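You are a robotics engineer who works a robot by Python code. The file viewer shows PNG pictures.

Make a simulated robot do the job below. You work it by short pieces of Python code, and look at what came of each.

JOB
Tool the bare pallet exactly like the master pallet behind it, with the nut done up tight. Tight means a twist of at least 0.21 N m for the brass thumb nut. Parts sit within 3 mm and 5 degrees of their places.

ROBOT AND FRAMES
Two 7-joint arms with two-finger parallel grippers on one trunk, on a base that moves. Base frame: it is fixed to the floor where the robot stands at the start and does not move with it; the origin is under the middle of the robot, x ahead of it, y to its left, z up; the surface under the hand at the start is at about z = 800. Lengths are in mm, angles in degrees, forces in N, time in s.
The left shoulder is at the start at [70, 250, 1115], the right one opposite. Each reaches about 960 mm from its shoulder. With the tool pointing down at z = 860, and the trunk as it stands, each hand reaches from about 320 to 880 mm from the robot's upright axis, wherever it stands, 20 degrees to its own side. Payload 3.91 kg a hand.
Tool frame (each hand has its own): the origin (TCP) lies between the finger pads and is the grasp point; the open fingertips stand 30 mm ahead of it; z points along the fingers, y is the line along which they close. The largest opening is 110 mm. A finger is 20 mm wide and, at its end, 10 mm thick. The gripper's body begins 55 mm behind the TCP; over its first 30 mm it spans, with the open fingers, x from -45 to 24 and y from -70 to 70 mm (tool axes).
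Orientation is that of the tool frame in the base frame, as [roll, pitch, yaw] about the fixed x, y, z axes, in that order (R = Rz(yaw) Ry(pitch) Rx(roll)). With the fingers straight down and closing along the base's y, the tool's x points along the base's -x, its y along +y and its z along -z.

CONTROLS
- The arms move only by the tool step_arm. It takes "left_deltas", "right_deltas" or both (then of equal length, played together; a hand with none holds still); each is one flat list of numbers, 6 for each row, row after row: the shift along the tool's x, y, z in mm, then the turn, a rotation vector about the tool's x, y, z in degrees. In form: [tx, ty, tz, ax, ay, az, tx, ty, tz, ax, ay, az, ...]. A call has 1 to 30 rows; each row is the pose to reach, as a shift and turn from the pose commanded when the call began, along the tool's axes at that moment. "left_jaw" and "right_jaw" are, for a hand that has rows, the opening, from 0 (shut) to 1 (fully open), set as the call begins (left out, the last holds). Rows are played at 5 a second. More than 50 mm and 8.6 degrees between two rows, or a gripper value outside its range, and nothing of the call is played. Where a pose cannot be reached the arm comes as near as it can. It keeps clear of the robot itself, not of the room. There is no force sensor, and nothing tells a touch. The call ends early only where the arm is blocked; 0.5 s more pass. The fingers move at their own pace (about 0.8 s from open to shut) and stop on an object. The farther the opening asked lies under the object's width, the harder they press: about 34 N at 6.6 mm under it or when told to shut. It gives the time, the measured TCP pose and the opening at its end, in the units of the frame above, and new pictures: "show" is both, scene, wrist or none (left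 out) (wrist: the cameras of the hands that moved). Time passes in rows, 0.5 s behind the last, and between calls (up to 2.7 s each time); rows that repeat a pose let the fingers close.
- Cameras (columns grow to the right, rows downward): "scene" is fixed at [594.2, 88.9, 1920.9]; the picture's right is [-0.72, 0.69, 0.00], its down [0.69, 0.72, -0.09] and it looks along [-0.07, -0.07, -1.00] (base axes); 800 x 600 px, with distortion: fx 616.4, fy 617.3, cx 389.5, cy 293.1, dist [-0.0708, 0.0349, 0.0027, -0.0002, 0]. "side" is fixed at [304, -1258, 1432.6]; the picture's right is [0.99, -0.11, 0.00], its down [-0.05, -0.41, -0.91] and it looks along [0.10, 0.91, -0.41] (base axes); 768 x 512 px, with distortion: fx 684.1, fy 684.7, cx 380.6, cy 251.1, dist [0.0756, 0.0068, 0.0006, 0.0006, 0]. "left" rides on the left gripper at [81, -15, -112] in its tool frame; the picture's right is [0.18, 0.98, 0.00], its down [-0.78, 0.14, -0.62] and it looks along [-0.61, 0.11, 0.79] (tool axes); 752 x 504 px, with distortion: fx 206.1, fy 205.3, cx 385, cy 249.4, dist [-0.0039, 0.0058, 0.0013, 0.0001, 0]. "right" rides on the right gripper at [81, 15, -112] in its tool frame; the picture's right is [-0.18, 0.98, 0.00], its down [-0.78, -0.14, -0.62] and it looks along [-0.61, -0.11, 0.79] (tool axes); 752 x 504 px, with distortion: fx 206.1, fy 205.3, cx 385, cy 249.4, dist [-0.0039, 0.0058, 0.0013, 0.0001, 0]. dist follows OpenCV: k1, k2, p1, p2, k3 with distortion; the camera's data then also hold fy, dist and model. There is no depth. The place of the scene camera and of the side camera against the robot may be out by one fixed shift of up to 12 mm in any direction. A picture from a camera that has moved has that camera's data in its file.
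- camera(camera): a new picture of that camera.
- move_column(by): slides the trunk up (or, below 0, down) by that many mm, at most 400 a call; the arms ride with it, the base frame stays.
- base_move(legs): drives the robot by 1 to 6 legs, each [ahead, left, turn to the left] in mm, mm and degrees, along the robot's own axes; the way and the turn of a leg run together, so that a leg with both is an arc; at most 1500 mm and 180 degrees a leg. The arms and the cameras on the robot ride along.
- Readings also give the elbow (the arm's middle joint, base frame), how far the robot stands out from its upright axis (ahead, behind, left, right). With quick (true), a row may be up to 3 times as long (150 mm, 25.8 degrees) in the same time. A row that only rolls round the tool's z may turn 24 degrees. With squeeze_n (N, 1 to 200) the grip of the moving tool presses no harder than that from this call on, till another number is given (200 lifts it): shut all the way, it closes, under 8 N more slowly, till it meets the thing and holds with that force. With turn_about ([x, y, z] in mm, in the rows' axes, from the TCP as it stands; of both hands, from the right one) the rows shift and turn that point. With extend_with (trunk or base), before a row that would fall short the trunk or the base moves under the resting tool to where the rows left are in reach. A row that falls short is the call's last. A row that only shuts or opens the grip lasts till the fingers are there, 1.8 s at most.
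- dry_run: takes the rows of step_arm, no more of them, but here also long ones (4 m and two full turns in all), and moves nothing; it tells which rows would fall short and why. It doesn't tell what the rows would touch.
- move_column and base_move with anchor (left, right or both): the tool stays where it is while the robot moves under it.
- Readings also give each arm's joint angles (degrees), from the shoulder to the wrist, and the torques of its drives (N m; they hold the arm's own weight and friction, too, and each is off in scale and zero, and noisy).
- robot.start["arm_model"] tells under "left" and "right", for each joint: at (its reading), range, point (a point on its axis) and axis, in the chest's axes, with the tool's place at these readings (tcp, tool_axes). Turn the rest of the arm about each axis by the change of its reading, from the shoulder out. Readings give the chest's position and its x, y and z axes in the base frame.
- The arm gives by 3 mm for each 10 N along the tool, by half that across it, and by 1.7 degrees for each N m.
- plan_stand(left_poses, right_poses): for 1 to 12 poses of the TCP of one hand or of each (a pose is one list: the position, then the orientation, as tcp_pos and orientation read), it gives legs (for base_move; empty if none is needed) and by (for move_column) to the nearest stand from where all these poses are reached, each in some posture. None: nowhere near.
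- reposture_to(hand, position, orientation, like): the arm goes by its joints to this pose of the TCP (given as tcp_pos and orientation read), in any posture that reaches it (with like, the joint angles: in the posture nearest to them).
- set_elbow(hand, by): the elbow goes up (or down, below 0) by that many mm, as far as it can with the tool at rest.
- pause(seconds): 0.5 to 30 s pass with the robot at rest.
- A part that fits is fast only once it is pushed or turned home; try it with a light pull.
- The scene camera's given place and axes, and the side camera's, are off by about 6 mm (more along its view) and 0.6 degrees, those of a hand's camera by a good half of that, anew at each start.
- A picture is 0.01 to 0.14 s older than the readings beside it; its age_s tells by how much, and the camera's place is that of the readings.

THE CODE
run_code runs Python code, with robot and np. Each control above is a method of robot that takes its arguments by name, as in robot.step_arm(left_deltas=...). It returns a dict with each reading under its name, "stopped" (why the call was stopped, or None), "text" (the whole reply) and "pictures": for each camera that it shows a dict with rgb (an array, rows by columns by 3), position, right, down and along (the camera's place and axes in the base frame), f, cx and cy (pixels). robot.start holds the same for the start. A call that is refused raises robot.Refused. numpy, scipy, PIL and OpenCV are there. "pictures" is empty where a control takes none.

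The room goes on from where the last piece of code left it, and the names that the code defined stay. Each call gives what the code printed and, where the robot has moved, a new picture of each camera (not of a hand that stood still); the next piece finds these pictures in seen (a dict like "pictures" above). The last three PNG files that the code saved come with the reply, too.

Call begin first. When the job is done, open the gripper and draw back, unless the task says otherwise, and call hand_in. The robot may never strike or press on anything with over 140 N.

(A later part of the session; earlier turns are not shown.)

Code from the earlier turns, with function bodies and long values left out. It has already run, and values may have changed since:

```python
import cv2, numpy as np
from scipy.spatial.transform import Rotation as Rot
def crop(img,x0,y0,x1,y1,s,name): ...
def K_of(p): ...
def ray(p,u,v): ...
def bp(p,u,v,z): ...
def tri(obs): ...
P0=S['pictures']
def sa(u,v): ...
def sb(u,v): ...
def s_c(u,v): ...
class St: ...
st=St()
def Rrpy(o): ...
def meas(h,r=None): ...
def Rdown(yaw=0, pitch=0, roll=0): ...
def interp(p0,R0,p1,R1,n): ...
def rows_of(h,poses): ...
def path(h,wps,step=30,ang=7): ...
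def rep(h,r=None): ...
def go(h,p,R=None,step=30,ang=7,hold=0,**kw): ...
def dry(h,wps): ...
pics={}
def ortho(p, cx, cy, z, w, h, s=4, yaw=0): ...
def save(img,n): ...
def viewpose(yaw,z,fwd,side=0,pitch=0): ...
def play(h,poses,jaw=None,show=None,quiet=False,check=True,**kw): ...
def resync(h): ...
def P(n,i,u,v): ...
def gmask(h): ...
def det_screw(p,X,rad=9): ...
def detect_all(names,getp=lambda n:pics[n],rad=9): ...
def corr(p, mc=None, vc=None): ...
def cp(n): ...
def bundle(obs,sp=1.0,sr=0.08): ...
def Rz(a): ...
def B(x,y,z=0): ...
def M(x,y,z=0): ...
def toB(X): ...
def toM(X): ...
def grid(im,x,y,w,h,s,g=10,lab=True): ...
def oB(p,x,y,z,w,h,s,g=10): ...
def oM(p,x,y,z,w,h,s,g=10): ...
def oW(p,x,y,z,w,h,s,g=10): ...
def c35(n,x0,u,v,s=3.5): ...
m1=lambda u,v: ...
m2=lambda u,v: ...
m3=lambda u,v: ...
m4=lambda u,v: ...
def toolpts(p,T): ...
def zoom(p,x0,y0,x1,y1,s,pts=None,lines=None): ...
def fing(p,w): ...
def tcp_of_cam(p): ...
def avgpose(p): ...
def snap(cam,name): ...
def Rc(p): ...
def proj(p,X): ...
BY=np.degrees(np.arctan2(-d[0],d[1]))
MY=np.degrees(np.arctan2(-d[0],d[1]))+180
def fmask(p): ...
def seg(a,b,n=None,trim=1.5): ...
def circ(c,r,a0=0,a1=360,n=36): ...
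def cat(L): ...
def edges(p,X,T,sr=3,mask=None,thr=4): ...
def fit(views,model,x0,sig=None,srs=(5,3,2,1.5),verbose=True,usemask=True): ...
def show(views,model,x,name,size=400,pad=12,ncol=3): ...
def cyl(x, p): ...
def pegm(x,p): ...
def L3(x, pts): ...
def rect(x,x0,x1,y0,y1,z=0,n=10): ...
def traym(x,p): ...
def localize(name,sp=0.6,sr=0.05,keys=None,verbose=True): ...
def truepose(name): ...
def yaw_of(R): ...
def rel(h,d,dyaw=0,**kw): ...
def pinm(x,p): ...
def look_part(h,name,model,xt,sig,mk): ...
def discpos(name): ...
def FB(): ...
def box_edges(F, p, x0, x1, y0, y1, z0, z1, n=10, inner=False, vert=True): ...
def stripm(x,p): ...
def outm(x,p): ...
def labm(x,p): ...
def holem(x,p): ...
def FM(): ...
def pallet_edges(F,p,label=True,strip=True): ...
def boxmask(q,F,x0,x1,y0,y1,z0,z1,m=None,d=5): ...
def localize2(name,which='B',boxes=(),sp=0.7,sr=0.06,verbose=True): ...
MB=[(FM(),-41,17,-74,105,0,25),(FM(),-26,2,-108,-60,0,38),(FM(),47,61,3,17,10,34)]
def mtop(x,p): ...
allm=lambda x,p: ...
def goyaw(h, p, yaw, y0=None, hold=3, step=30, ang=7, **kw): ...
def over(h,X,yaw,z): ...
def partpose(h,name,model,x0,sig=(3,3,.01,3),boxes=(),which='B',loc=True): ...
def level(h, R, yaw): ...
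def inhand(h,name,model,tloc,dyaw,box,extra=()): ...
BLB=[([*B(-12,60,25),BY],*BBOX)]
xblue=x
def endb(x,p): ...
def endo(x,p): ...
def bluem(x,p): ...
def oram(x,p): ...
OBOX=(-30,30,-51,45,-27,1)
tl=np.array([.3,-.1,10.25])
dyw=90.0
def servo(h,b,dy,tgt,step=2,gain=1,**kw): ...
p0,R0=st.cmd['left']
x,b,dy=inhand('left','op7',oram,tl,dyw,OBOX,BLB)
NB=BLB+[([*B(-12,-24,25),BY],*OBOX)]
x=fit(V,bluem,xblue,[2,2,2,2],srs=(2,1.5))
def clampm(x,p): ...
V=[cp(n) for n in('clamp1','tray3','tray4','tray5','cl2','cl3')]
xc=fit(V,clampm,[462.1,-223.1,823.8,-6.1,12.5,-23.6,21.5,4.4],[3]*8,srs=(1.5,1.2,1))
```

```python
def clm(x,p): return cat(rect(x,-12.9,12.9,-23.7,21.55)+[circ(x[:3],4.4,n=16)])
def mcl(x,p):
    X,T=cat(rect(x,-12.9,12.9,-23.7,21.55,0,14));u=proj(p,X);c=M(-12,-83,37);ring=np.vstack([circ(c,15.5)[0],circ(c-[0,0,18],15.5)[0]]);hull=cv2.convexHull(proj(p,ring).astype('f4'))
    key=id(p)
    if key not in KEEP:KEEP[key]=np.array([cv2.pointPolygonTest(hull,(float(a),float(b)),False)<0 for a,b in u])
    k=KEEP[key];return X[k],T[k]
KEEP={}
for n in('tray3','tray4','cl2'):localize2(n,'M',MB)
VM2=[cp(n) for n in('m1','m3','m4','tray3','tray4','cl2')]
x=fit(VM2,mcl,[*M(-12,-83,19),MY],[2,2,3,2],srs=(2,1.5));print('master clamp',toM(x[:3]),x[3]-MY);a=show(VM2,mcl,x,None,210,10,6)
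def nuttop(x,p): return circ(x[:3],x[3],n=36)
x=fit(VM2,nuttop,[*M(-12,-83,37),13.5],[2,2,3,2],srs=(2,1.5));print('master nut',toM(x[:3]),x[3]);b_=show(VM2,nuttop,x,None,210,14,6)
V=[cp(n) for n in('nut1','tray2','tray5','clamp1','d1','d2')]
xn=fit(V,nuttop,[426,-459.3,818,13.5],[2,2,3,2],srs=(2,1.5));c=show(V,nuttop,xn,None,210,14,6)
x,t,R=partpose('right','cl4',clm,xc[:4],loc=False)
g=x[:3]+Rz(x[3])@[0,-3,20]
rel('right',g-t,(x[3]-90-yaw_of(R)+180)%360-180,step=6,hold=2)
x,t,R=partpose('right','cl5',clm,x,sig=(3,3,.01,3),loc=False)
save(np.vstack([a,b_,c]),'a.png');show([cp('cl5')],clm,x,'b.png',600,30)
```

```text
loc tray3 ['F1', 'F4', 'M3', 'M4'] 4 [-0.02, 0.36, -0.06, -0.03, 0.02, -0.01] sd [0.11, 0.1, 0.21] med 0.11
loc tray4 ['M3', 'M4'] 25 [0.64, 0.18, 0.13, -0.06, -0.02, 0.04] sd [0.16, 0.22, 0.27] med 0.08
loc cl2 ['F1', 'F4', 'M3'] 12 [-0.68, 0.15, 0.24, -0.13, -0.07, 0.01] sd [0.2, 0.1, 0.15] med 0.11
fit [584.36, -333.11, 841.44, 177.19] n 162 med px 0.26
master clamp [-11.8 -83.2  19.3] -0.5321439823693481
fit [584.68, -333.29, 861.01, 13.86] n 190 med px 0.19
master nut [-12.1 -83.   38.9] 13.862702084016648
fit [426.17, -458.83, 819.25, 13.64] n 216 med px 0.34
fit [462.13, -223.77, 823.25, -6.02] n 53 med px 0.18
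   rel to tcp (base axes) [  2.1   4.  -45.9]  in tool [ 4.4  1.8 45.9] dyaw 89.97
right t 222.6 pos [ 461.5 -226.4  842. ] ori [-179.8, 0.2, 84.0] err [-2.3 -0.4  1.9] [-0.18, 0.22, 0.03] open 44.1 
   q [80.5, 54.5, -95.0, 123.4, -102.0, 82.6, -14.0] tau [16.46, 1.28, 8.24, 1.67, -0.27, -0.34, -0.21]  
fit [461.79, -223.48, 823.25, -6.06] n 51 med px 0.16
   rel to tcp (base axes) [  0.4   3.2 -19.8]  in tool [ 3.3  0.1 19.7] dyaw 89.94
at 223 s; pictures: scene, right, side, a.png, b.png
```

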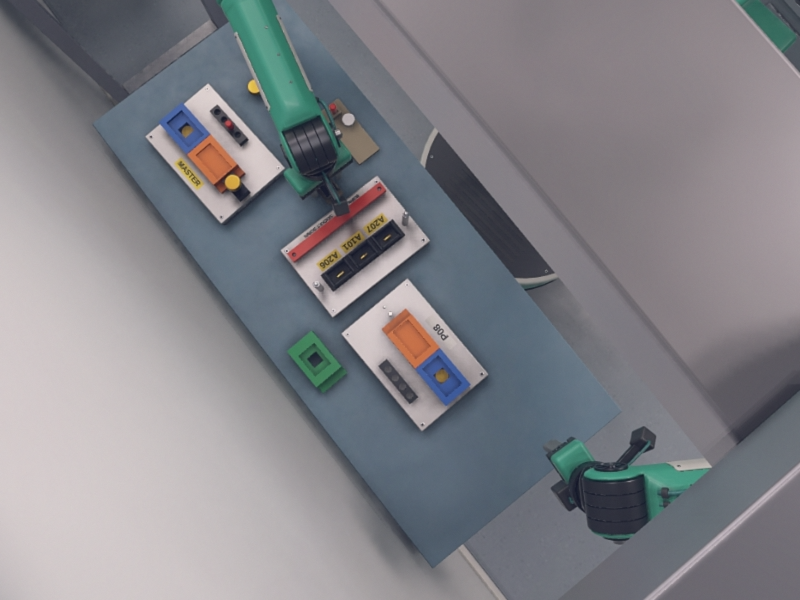

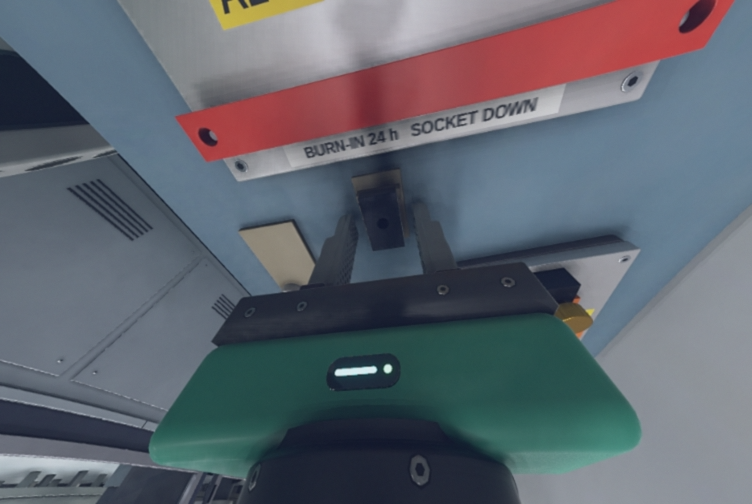

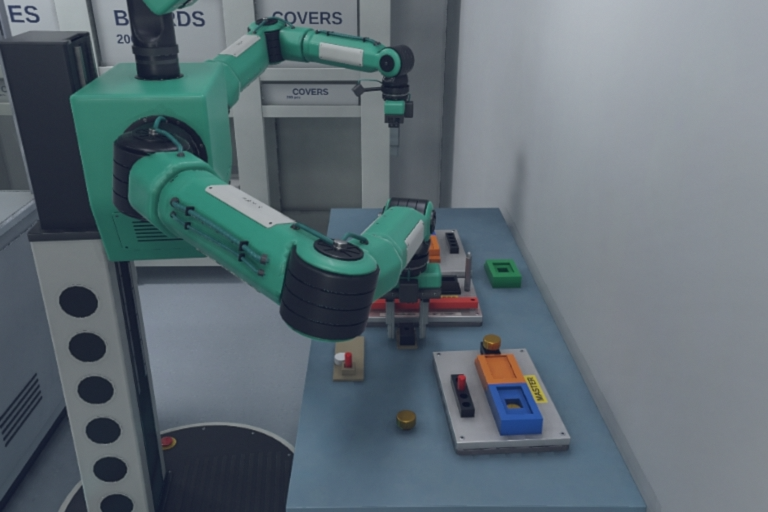

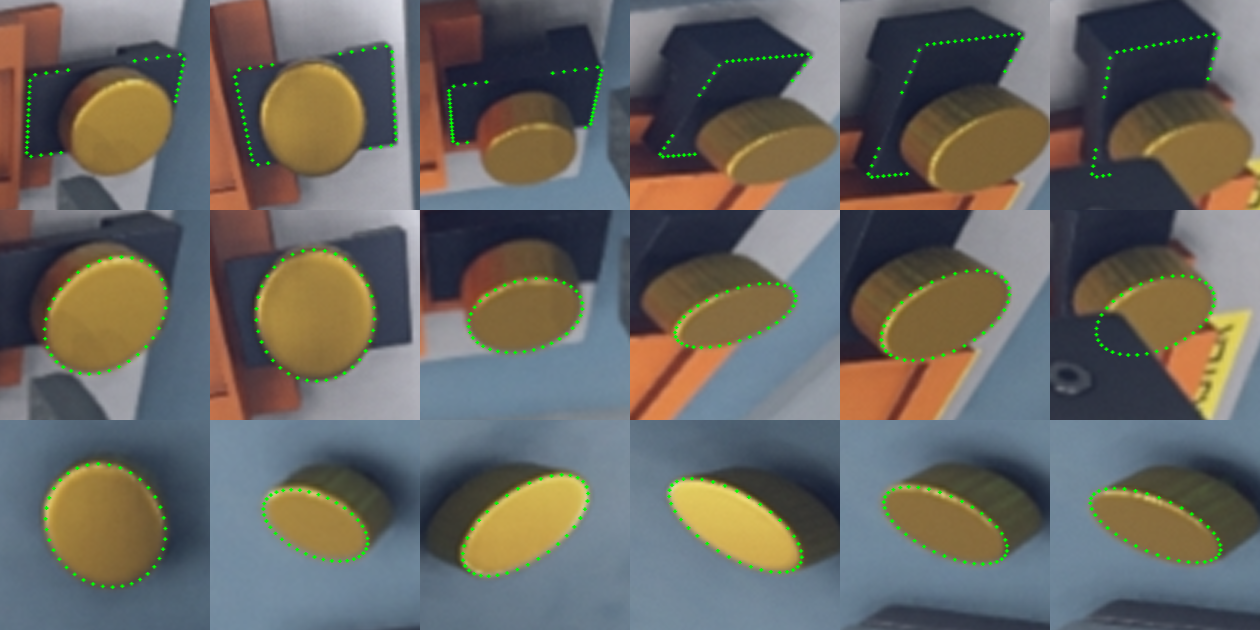

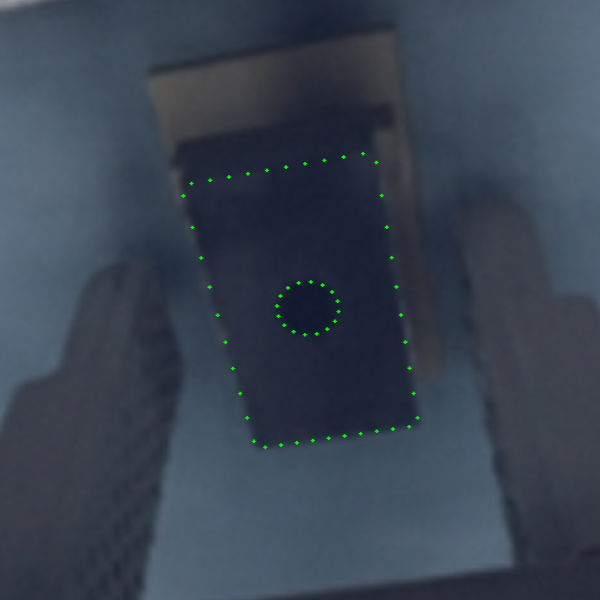

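```python
rel('right',[0,0,0],jaw=0,squeeze_n=34,hold=6)
x,t,R=partpose('right','cl6',clm,x,sig=(3,3,.01,3),loc=False);xg=x.copy()
tl=R.T@(x[:3]-t);dyw=(x[3]-yaw_of(R)+180)%360-180;off=x[:3]-t
a=show([cp('cl6')],clm,x,None,600,30)
assert 22<st.last['right_opening']<28
rel('right',[0,0,20],step=6,quiet=True)
rel('right',[0,0,115],step=25,quiet=True)
T=B(-12,-83,0)-Rz(BY-xg[3])@off;p0,R0=st.cmd['right']
go('right',(T[0],T[1],975),Rz(BY-xg[3])@R0,step=25,ang=6,quiet=True);st.yaw['right']=BY-90
go('right',(T[0],T[1],888),None,step=15,hold=3)
CBOX=(-14,14,-25,23,-21,1)
x,b,dy=inhand('right','cp1',clm,tl,dyw,CBOX,NB)
save(np.hstack([a,show([cp('cp1')],clm,x,None,600,40)]),'a.png')
```

```text
right t 224.4 pos [ 463.5 -227.   840.8] ori [-179.7, 0.3, 84.0] err [-0.3 -1.   0.7] [-0.27, 0.33, 0.03] open 25.9 
   q [80.4, 54.5, -95.0, 123.3, -101.9, 82.6, -14.1] tau [16.86, 0.82, 8.68, 1.79, -0.13, -0.28, -0.16]  
fit [462.83, -223.57, 823.25, -5.96] n 36 med px 0.1
   rel to tcp (base axes) [  0.4   4.2 -18.1]  in tool [ 4.3  0.  18. ] dyaw 89.98
right t 231.7 pos [543.9  30.6 888.5] ori [-179.9, 0.2, 85.6] err [-0.6  0.1  0.5] [-0.19, 0.12, 0.03] open 25.9 
   q [87.3, 14.6, -93.2, 95.2, -93.1, 86.4, -4.7] tau [23.93, -0.25, 10.24, -0.53, -0.07, -0.21, -0.21]  
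loc cp1 ['B1', 'B3', 'F2', 'F3'] 96 [0.24, 0.29, 0.41, -0.0, -0.03, -0.02] sd [0.09, 0.07, 0.08] med 0.09
   in tool [ 5.7  0.2 16.4] dyaw 89.89 | in B [-12.23, -81.5, 50.98] yaw -0.23
at 232 s; pictures: scene, right, side, a.png
```

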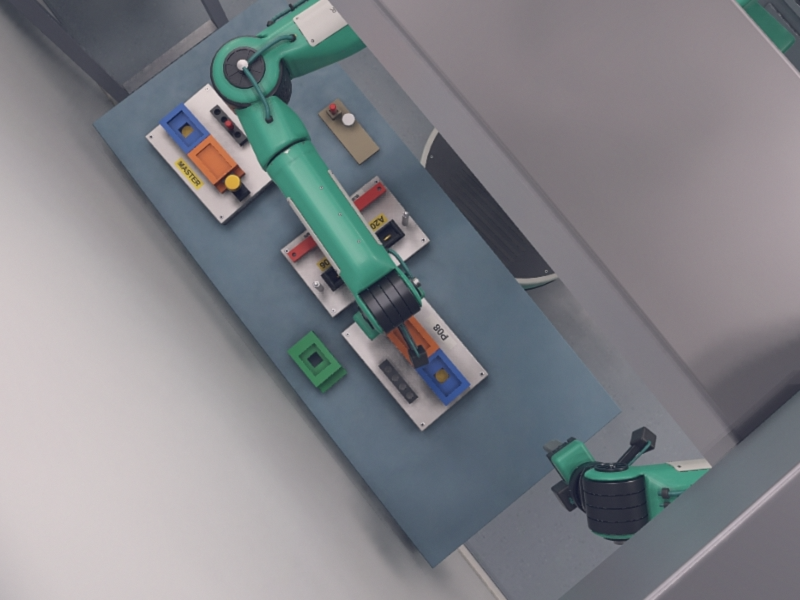

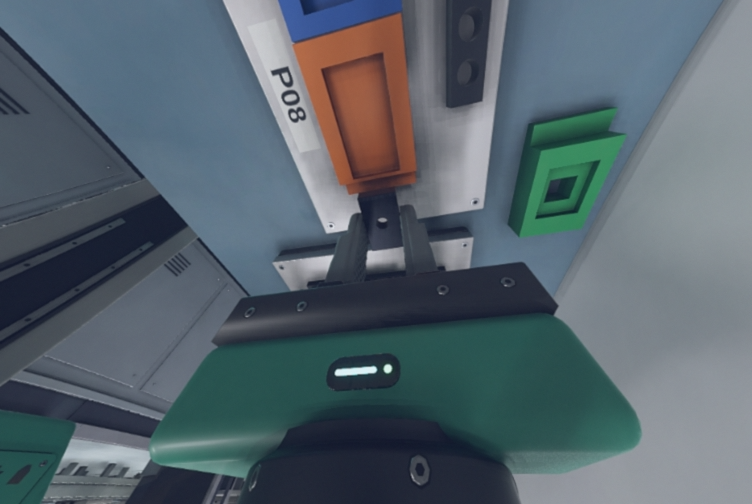

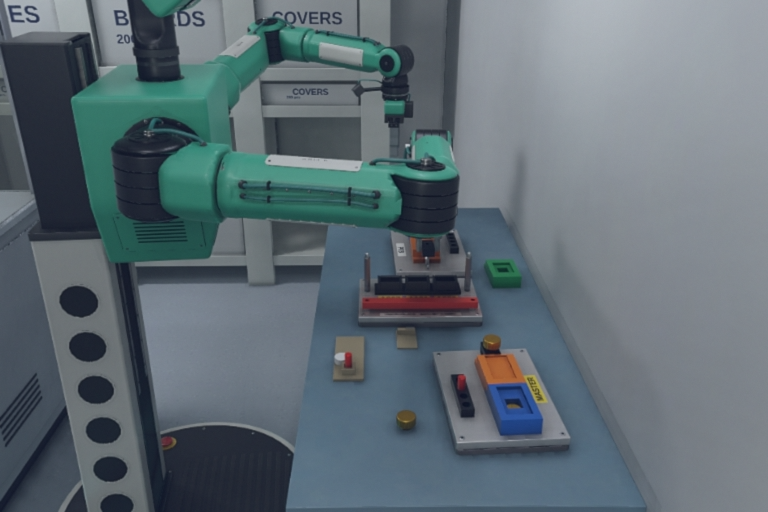

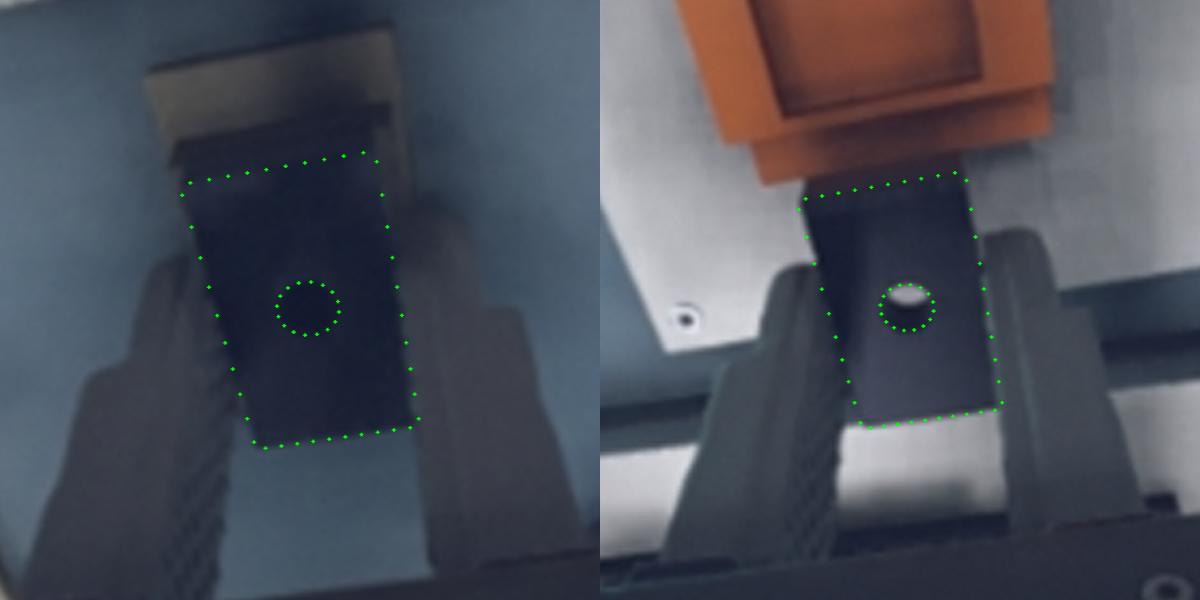

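```python
for n in('cl2','cl3','cl4','cl5','cl6'):
    localize2(n,'M',MB);x=fit([cp(n)],clm,xc[:4],(3,3,.01,3),srs=(3,2,1.5),verbose=False);t,R=truepose(n);print(n,np.round(x,2).tolist(),'in tool',np.round(R.T@(x[:3]-t),2).tolist(),'cmd',pics[n]['cmd'][0],t)
V=[cp(n) for n in('clamp1','tray3','tray4','tray5','cl2','cl3','cl5','cl6','tray1')]
for n in('tray5','clamp1'):localize2(n,'M',MB)
V=[cp(n) for n in('clamp1','tray3','tray4','tray5','cl2','cl3','cl5','cl6','tray1')]
xc2=fit(V,clampm,xc,[3]*8,srs=(1.5,1.2,1))
for n in('cl2','cl3','cl5','cl6'):fit([cp(n)],clampm,xc2,[3,3,.01,3,3,3,3,3],srs=(1.5,1.2,1))
t,R=truepose('cp1')
x=fit([cp('cp1')],clampm,np.r_[t+R@[4.3,0,18],BY,xc2[4:]],[3,3,.01,3,3,3,3,3],srs=(1.5,1.2,1))
```

```text
loc cl2 ['F1', 'F4', 'M3'] 12 [-0.68, 0.15, 0.24, -0.13, -0.07, 0.01] sd [0.2, 0.1, 0.15] med 0.11
cl2 [462.24, -223.18, 823.24, -5.33] in tool [37.5, -14.7, 57.78] cmd [ 475. -262.  880.] [ 472.9 -261.7  881.3]
loc cl3 ['F1', 'F4', 'M3'] 15 [-0.05, 0.02, -1.21, -0.1, -0.03, -0.05] sd [0.13, 0.09, 0.13] med 0.05
cl3 [462.32, -223.24, 823.25, -5.99] in tool [5.03, 1.9, 44.7] cmd [ 462. -227.  866.] [ 460.  -227.8  868. ]
loc cl4 ['F1', 'F4', 'M3'] 15 [-0.05, 0.02, -1.21, -0.1, -0.03, -0.05] sd [0.13, 0.09, 0.13] med 0.05
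cl4 [462.3, -223.25, 823.25, -6.01] in tool [5.02, 1.88, 44.7] cmd [ 462. -227.  866.] [ 460.  -227.8  868. ]
loc cl5 ['F1', 'F4', 'M3'] 8 [0.3, -0.34, -1.06, -0.07, -0.04, -0.03] sd [0.11, 0.06, 0.11] med 0.1
cl5 [462.32, -223.22, 823.24, -6.04] in tool [3.91, 0.28, 18.68] cmd [ 463.8 -226.   840.1] [ 461.7 -227.   841.9]
loc cl6 ['F1', 'F4', 'M3'] 8 [-0.16, 0.03, 0.29, -0.05, -0.07, -0.07] sd [0.13, 0.06, 0.13] med 0.09
cl6 [462.64, -223.72, 823.25, -6.12] in tool [4.18, 0.01, 18.34] cmd [ 463.8 -226.   840.1] [ 462.3 -227.8  841.6]
loc tray5 ['B1', 'M4'] 45 [-0.09, 0.15, 0.75, 0.03, -0.01, 0.04] sd [0.08, 0.14, 0.14] med 0.06
loc clamp1 ['B1', 'F1'] 50 [0.3, -0.63, -0.3, -0.01, 0.0, -0.0] sd [0.08, 0.1, 0.06] med 0.06
fit [462.32, -223.17, 823.43, -5.82, 12.82, -23.68, 21.72, 4.33] n 443 med px 0.18
fit [462.21, -222.99, 823.43, -5.39, 12.67, -23.81, 21.26, 4.48] n 55 med px 0.13
fit [462.34, -223.17, 823.43, -5.98, 12.9, -23.76, 21.63, 4.29] n 52 med px 0.12
fit [462.34, -223.07, 823.43, -5.97, 12.71, -23.75, 21.5, 4.37] n 51 med px 0.1
fit [462.67, -223.64, 823.43, -6.07, 12.93, -23.68, 21.57, 4.35] n 34 med px 0.11
fit [544.42, 35.07, 871.49, -4.82, 12.82, -23.67, 22.27, 4.56] n 37 med px 0.06
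at 232 s; pictures: none, as the robot has not moved
```

```python
def inhand(h,name,model,tloc,dyaw,box,extra=(),sz=.01):
    snap(h,name);t,R=pics[name]['tcp'];x0=np.r_[t+R@tloc,yaw_of(R)+dyaw]
    localize2(name,'B',[(x0,*box)]+list(extra));t,R=truepose(name);x0=np.r_[t+R@tloc,yaw_of(R)+dyaw]
    x=fit([cp(name)],model,x0,(2,2,sz,2),srs=(3,2,1.5),verbose=False);b=toB(x[:3]);dy=(x[3]-BY+180)%360-180
    print('   in tool',np.round(R.T@(x[:3]-t),2).tolist(),'dyaw',round((x[3]-yaw_of(R)+180)%360-180,2),'| in B',np.round(b,2).tolist(),'yaw',round(dy,2));return x,b,dy
def clm2(x,p):
    L=rect(x,-12.85,12.85,-23.7,21.6);return cat([L[0],L[1],L[3],circ(x[:3],4.35,n=16)])
tl=np.array([4.15,0.05,18.3]);dyw=89.95
x,b,dy=inhand('right','cp2',clm2,tl,dyw,CBOX,NB)
servo('right',b,dy,[-12,-83,43],step=3);x,b,dy=inhand('right','cp3',clm2,tl,dyw,CBOX,NB)
servo('right',b,dy,[-12,-83,38.5],gain=.7);x,b,dy=inhand('right','cp4',clm2,tl,dyw,CBOX,NB)
stud=lambda p:cat([circ(B(-12,-83,25.6),3.9,n=20)])
save(np.hstack([show([cp('cp4')],clm2,x,None,640,20),show([cp('cp4')],lambda x,p:stud(p),x,None,640,40)]),'a.png')
```

```text
loc cp2 ['B1', 'B3', 'F2', 'F3'] 96 [0.24, 0.28, 0.41, 0.0, -0.03, -0.02] sd [0.09, 0.07, 0.08] med 0.08
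   in tool [4.25, 0.04, 18.3] dyaw 89.84 | in B [-12.4, -82.93, 49.09] yaw -0.28
right t 232.6 pos [545.1  31.5 884.2] ori [180.0, 0.2, 85.6] err [0.2 1.1 2.3] [-0.2, 0.01, -0.25] open 25.9 
   q [86.9, 14.6, -93.6, 95.2, -93.6, 86.0, -4.7] tau [23.31, -0.46, 10.06, -0.43, -0.21, -0.31, -0.19]  
loc cp3 ['B1', 'B3', 'F2', 'F3'] 94 [-0.14, -0.22, -0.82, 0.03, -0.05, -0.01] sd [0.09, 0.07, 0.07] med 0.09
   in tool [4.29, 0.13, 18.3] dyaw 90.26 | in B [-12.45, -82.61, 43.56] yaw 0.12
right t 233.5 pos [544.4  30.5 877.8] ori [-179.9, 0.2, 85.6] err [-0.8  0.4  1. ] [-0.19, 0.11, -0.17] open 25.9 
   q [86.5, 14.5, -93.9, 95.0, -94.0, 85.7, -4.8] tau [23.53, -0.66, 9.99, -0.18, -0.28, -0.31, -0.15]  
loc cp4 ['B1', 'B3', 'F2', 'F3'] 93 [0.26, 0.41, -0.06, -0.02, -0.03, -0.06] sd [0.08, 0.06, 0.07] med 0.1
   in tool [4.16, -0.17, 18.3] dyaw 89.69 | in B [-12.58, -83.15, 37.79] yaw -0.46
at 234 s; pictures: scene, right, side, a.png
```

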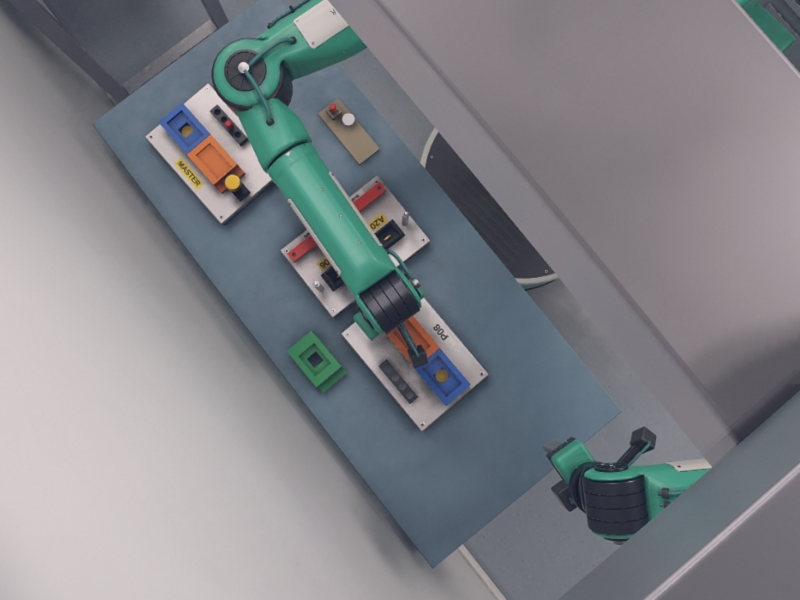

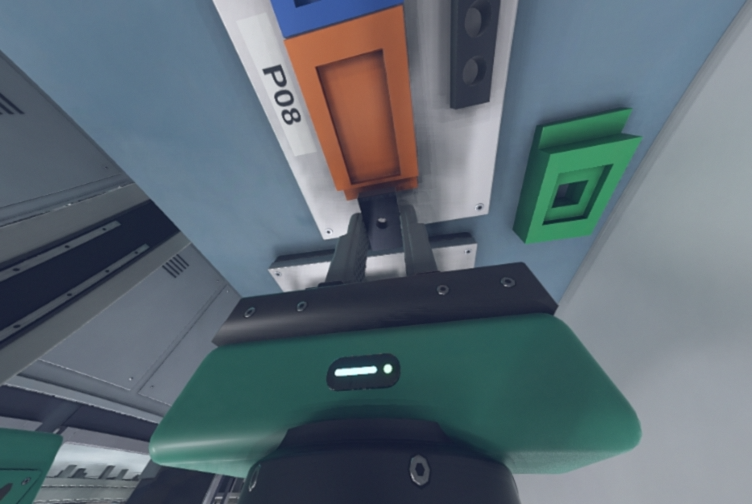

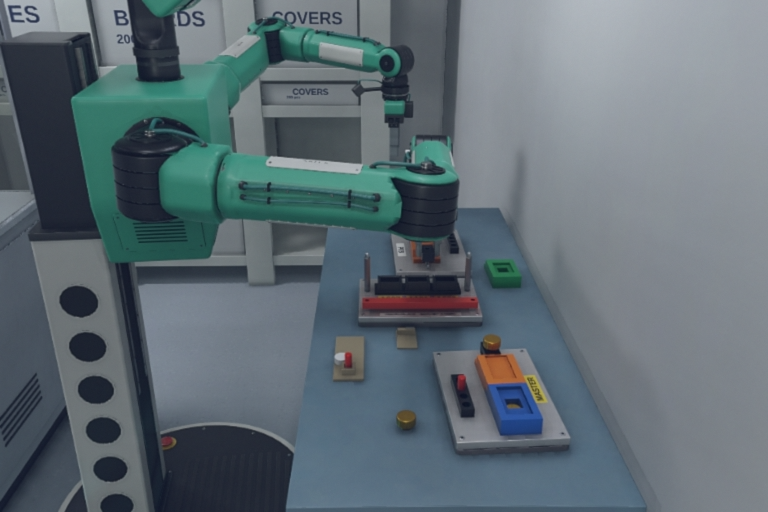

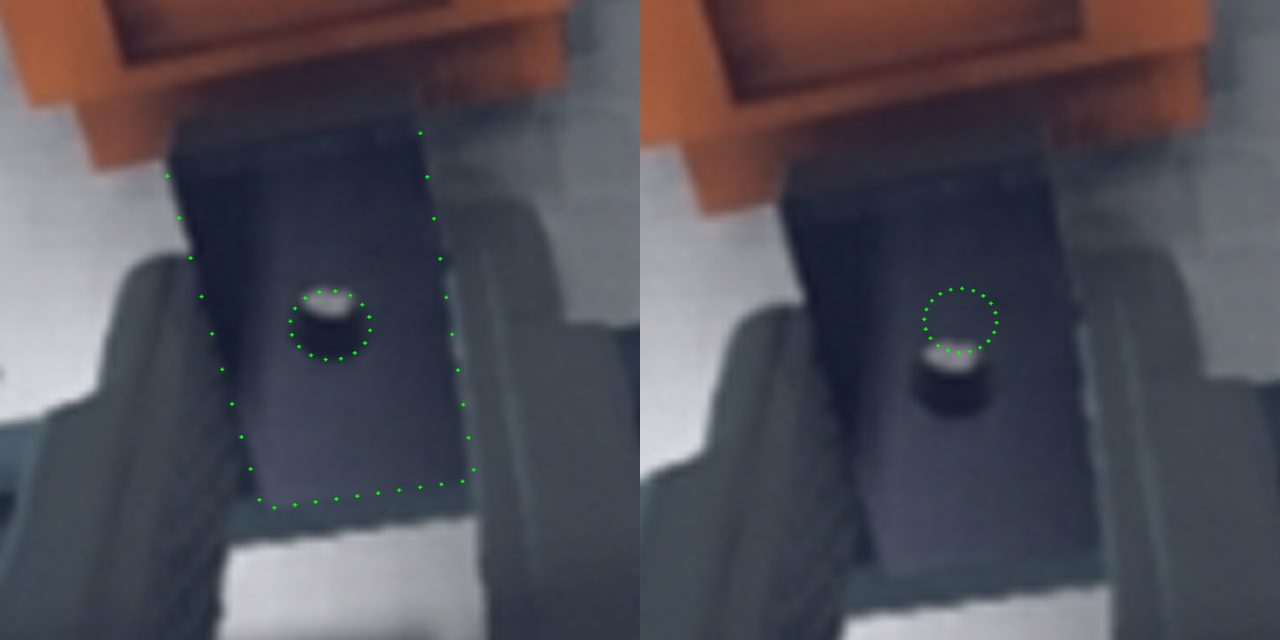

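```python
rel('right',Rz(BY)@[0.55,0.05,-1],0.15,hold=1);x,b,dy=inhand('right','cp5',clm2,tl,dyw,CBOX,NB)
zc0=st.cmd['right'][0][2];zb0=b[2]
for i in range(4):
    rel('right',[0,0,-3],step=1,hold=1);x,b,dy=inhand('right','cp6',clm2,tl,dyw,CBOX,NB)
    lag=(zc0-st.cmd['right'][0][2])-(zb0-b[2]);print('lag',round(lag,2))
    if lag>1.6:break
show([cp('cp6')],clm2,x,'a.png',640,20)
```

```text
right t 234.0 pos [546.7  29.8 876.6] ori [-179.9, 0.2, 85.6] err [ 0.9 -0.3  0.8] [-0.19, 0.11, -0.32] open 25.9 
   q [86.4, 14.6, -93.9, 94.8, -94.1, 85.5, -4.9] tau [23.56, -0.82, 9.92, -0.12, -0.24, -0.29, -0.18]  
loc cp5 ['B1', 'B3', 'F2', 'F3'] 85 [-0.14, 0.5, -0.08, -0.0, -0.02, -0.02] sd [0.08, 0.06, 0.07] med 0.09
   in tool [4.09, -0.2, 18.3] dyaw 89.59 | in B [-11.58, -83.72, 36.45] yaw -0.57
right t 235.0 pos [545.   30.6 872.9] ori [-179.9, 0.2, 85.6] err [-0.8  0.5  0.1] [-0.19, 0.11, -0.32] open 25.9 
   q [86.1, 14.6, -94.1, 94.8, -94.2, 85.4, -5.0] tau [23.5, -0.6, 10.08, -0.88, -0.37, -0.3, -0.19]  
loc cp6 ['B1', 'B3', 'F2', 'F3'] 85 [-0.18, -0.36, 0.06, 0.0, -0.04, -0.01] sd [0.08, 0.06, 0.07] med 0.09
   in tool [4.33, -0.12, 18.3] dyaw 90.03 | in B [-11.66, -83.43, 33.45] yaw -0.08
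lag 0.0
right t 235.8 pos [544.4  28.6 871.9] ori [-179.9, 0.1, 85.6] err [-1.4 -1.5  2.1] [-0.09, 0.11, -0.32] open 25.9 
   q [85.9, 14.6, -94.2, 94.9, -94.5, 85.1, -4.9] tau [23.21, 0.12, 9.86, 0.29, -0.14, -0.11, -0.14]  
loc cp6 ['B1', 'B3', 'F2', 'F3'] 85 [0.27, 0.64, -0.57, -0.02, -0.03, -0.04] sd [0.07, 0.06, 0.07] med 0.09
   in tool [4.15, -0.07, 18.3] dyaw 90.32 | in B [-11.96, -83.77, 30.73] yaw 0.2
lag 0.28
right t 236.7 pos [545.9  29.9 867.4] ori [-179.9, 0.2, 85.6] err [ 0.1 -0.2  0.6] [-0.19, 0.11, -0.32] open 25.9 
   q [85.7, 14.5, -94.4, 94.6, -94.7, 85.0, -5.0] tau [23.59, -0.42, 10.28, -0.71, -0.3, -0.3, -0.18]  
loc cp6 ['B1', 'B3', 'F2', 'F3'] 81 [0.08, 0.24, -0.07, 0.02, -0.05, -0.02] sd [0.08, 0.06, 0.07] med 0.08
   in tool [4.08, -0.04, 18.3] dyaw 90.19 | in B [-11.6, -83.73, 27.65] yaw 0.07
lag 0.2
right t 237.7 pos [544.4  29.9 863.8] ori [-179.8, 0.2, 85.6] err [-1.4 -0.2 -0. ] [-0.18, 0.21, -0.32] open 25.9 
   q [85.4, 14.5, -94.6, 94.4, -94.8, 84.7, -5.1] tau [23.55, 0.54, 9.91, -1.69, -1.04, -0.34, -0.24]  
loc cp6 ['B1', 'B3', 'F2', 'F3'] 79 [0.7, -0.07, -0.08, 0.01, -0.03, -0.03] sd [0.07, 0.06, 0.07] med 0.11
   in tool [4.11, 0.25, 18.3] dyaw 90.29 | in B [-11.37, -83.6, 24.4] yaw 0.14
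lag -0.04
at 238 s; pictures: scene, right, side, a.png
```

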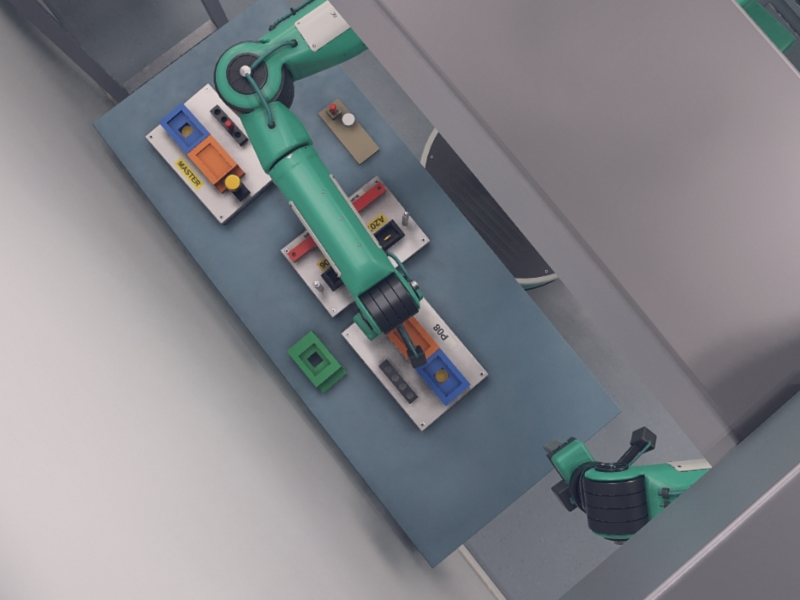

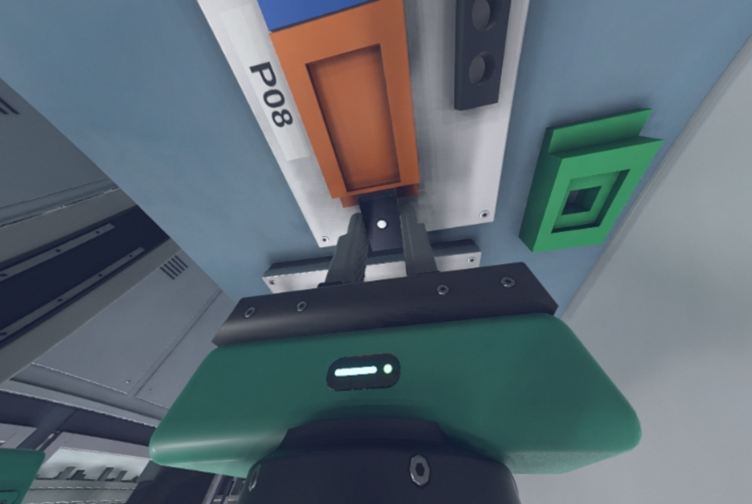

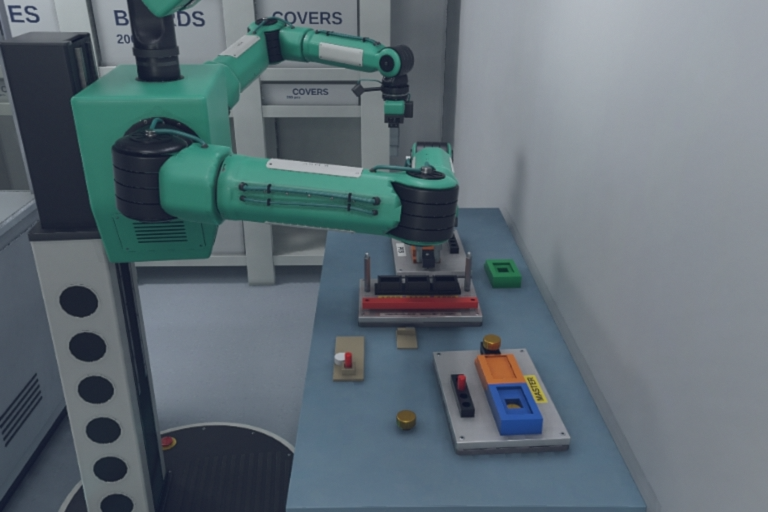

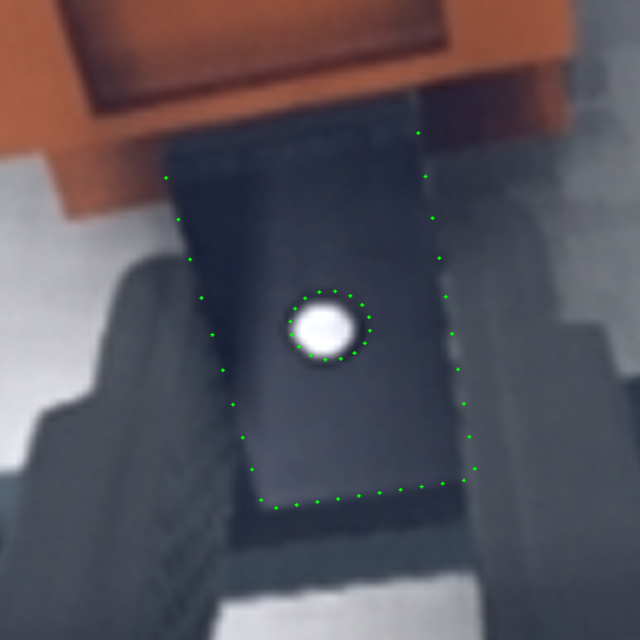

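```python
rel('right',Rz(BY)@[-0.35,0.1,-3],step=1,hold=1);x,b,dy=inhand('right','cp7',clm2,tl,dyw,CBOX,NB)
rel('right',[0,0,-3],step=1,hold=1);x,b,dy=inhand('right','cp8',clm2,tl,dyw,CBOX,NB)
if b[2]<20.2:
    rel('right',[0,0,0.8],jaw=40,hold=3,quiet=True)
    rel('right',[0,0,35],step=10,hold=2,quiet=True)
    AB=NB+[([*B(-12,-83,19.3),BY],*CBOX)]
    snap('right','cv1');localize2('cv1','B',AB)
    goyaw('right',B(-10,-70,75),-4,quiet=True);snap('right','cv2');localize2('cv2','B',AB)
    V=[cp('cv1'),cp('cv2')]
    def clm3(x,p): return cat(rect(x,-12.85,12.85,-23.7,21.6))
    x=fit(V,clm3,[*B(-12,-83,19.3),BY],[2,2,2,2],srs=(2,1.5));print(toB(x[:3]),x[3]-BY);show(V,clm3,x,'a.png',640,20)
```

```text
right t 238.8 pos [544.5  31.2 862.8] ori [-179.9, 0.2, 85.6] err [-0.9  0.9  2. ] [-0.19, 0.11, -0.32] open 25.9 
   q [85.2, 14.4, -94.7, 94.4, -95.1, 84.6, -5.0] tau [23.68, -0.42, 10.12, -0.56, -0.6, -0.3, -0.18]  
loc cp7 ['B1', 'B3', 'F2', 'F3'] 76 [0.31, -0.71, -0.67, 0.02, -0.03, -0.08] sd [0.07, 0.06, 0.07] med 0.11
   in tool [4.04, -0.32, 18.3] dyaw 89.19 | in B [-11.99, -83.47, 21.71] yaw -0.95
right t 239.7 pos [544.2  30.  859.4] ori [-179.8, 0.2, 85.5] err [-1.2 -0.3  1.6] [-0.18, 0.21, -0.42] open 25.9 
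   q [85.0, 14.4, -94.9, 94.3, -95.3, 84.4, -5.1] tau [23.46, -0.72, 9.22, -0.21, -0.66, -0.37, -0.16]  
loc cp8 ['B1', 'B3', 'F2'] 76 [0.98, -0.1, -0.29, -0.02, -0.03, -0.02] sd [0.07, 0.06, 0.07] med 0.1
   in tool [3.84, -0.68, 18.3] dyaw 88.2 | in B [-12.3, -84.0, 19.06] yaw -1.97
loc cv1 ['B1', 'B3', 'F2', 'F3'] 98 [0.52, 1.04, -0.87, -0.01, -0.05, 0.03] sd [0.1, 0.08, 0.08] med 0.08
loc cv2 ['B1', 'B2', 'B3', 'B4'] 102 [0.06, 0.65, -0.52, -0.0, -0.06, -0.01] sd [0.1, 0.09, 0.11] med 0.11
fit [545.22, 35.57, 841.31, -4.06] n 69 med px 0.17
[-11.7 -82.2  19.2] 0.2943742463943
at 246 s; pictures: scene, right, side, a.png
```

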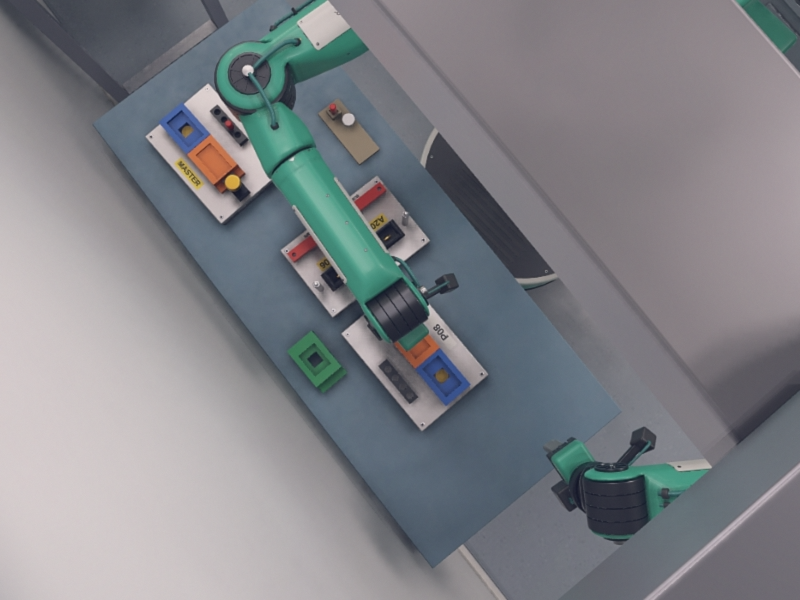

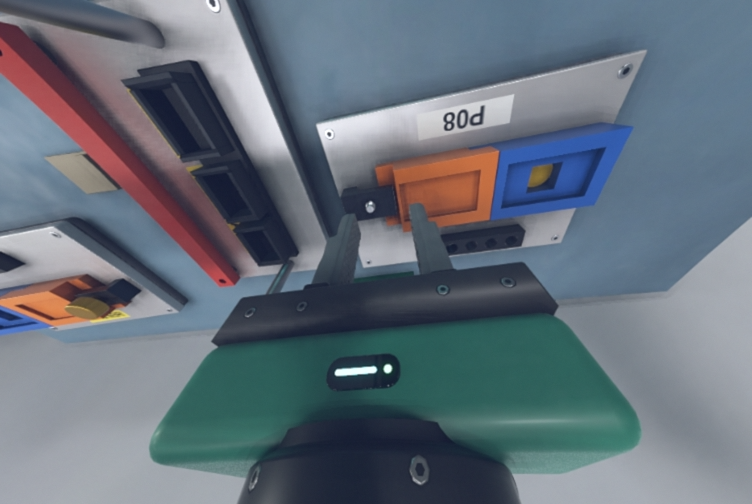

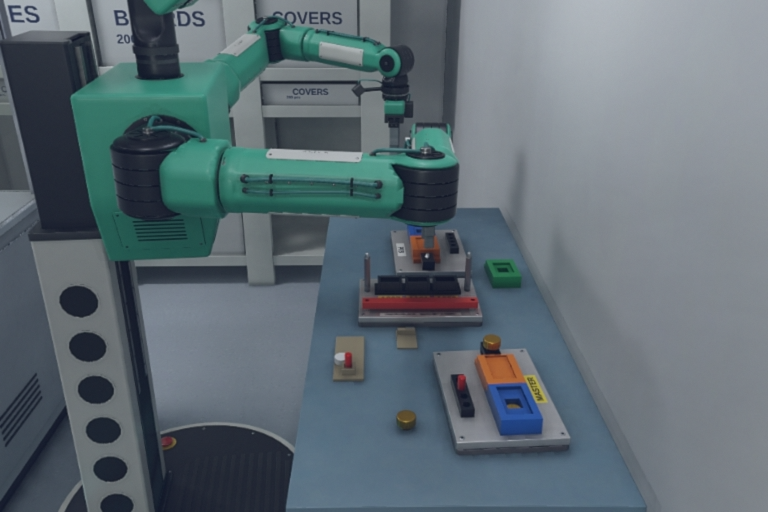

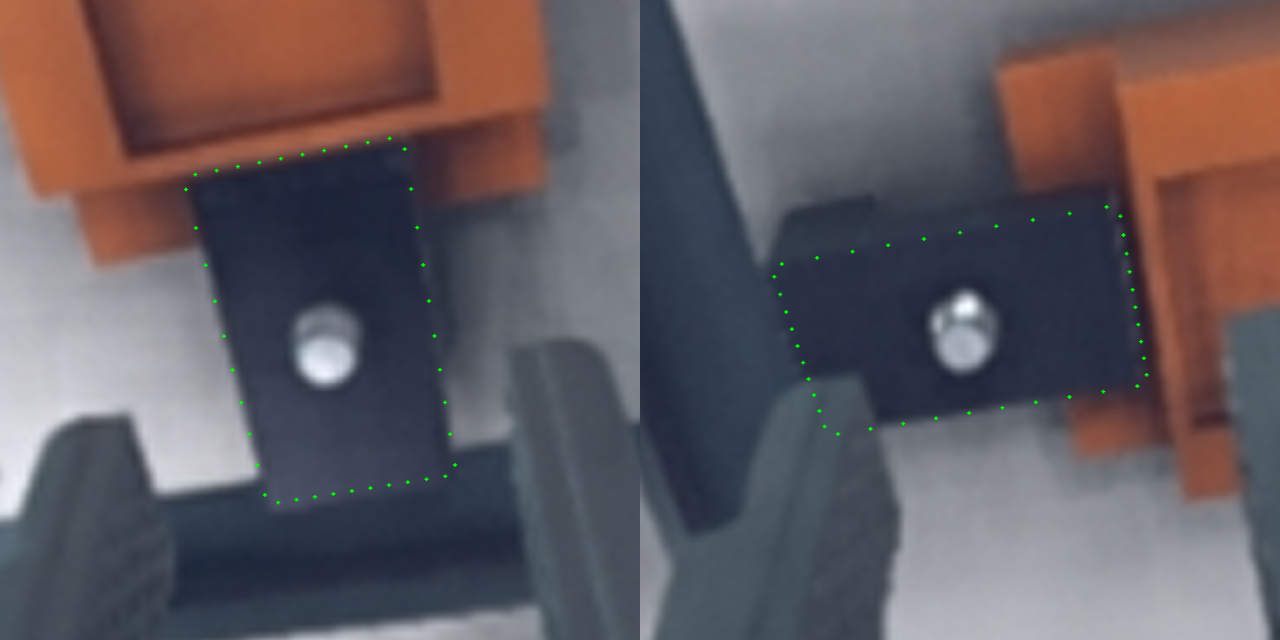

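```python
go('right',B(-10,-70,150),None,quiet=True)
go('right',(440,-400,972),Rdown(-4),quiet=True,jaw=46)
goyaw('right',(426.2,-459,870),-90,quiet=True);snap('right','n1');localize2('n1','M',MB)
goyaw('right',(427.5,-459,862),0,quiet=True);snap('right','n2');localize2('n2','M',MB)
for n in('nut1','tray2','d1','d2'):localize2(n,'M',MB)
V=[cp(n) for n in('n1','n2','nut1','tray2','tray5','clamp1','d1','d2')]
def nutm(x,p):
    # far rim of the top and both flanks
    X,T=cyl(np.r_[x[:4],11],p);k=np.r_[0:24,38:44];return X[k],T[k]
xn=fit(V,nuttop,xn,[2,2,3,2],srs=(2,1.5));xn2=fit(V,nutm,xn,[2,2,3,2],srs=(2,1.5))
a=show(V,nuttop,xn,None,300,14,4);save(np.vstack([a,show(V,nutm,xn2,None,300,14,4)]),'a.png');rep('right');print(truepose('n2')[0])
```

```text
loc n1 ['M1'] 52 [-0.48, -0.07, 0.22, -0.01, -0.0, 0.04] sd [0.1, 0.12, 0.17] med 0.1
loc n2 ['M4'] 3 [-0.19, 0.36, 0.08, 0.0, 0.0, 0.01] sd [0.48, 0.42, 0.46] med 0.14
loc nut1 ['M4'] 41 [0.55, -0.39, -0.16, 0.01, 0.0, -0.03] sd [0.14, 0.1, 0.15] med 0.06
loc tray2 ['B1', 'F1', 'F2'] 7 [-0.06, 0.06, 0.6, 0.0, 0.0, -0.0] sd [0.16, 0.16, 0.12] med 0.05
loc d1 ['F1'] 29 [-0.04, 0.1, -0.57, 0.01, 0.02, 0.0] sd [0.16, 0.2, 0.19] med 0.07
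loc d2 [] 26 [-0.48, -0.05, -0.68, 0.01, 0.02, -0.01] sd [0.54, 0.53, 0.38] med 0.03
fit [426.16, -459.09, 818.81, 13.71] n 288 med px 0.25
fit [426.3, -458.97, 818.84, 13.78] n 240 med px 0.21
right t 258.1 pos [ 425.7 -460.3  864.1] ori [-179.9, -0.3, 179.9] err [-1.8 -1.3  2.1] [-0.1, 0.3, -0.1] open 45.8 
   q [77.7, 86.8, -89.5, 120.5, -96.6, 80.4, -145.5] tau [8.72, 2.38, 8.57, 0.49, -0.14, -0.26, -0.1]  
[ 425.  -460.3  864.8]
at 258 s; pictures: scene, right, side, a.png
```

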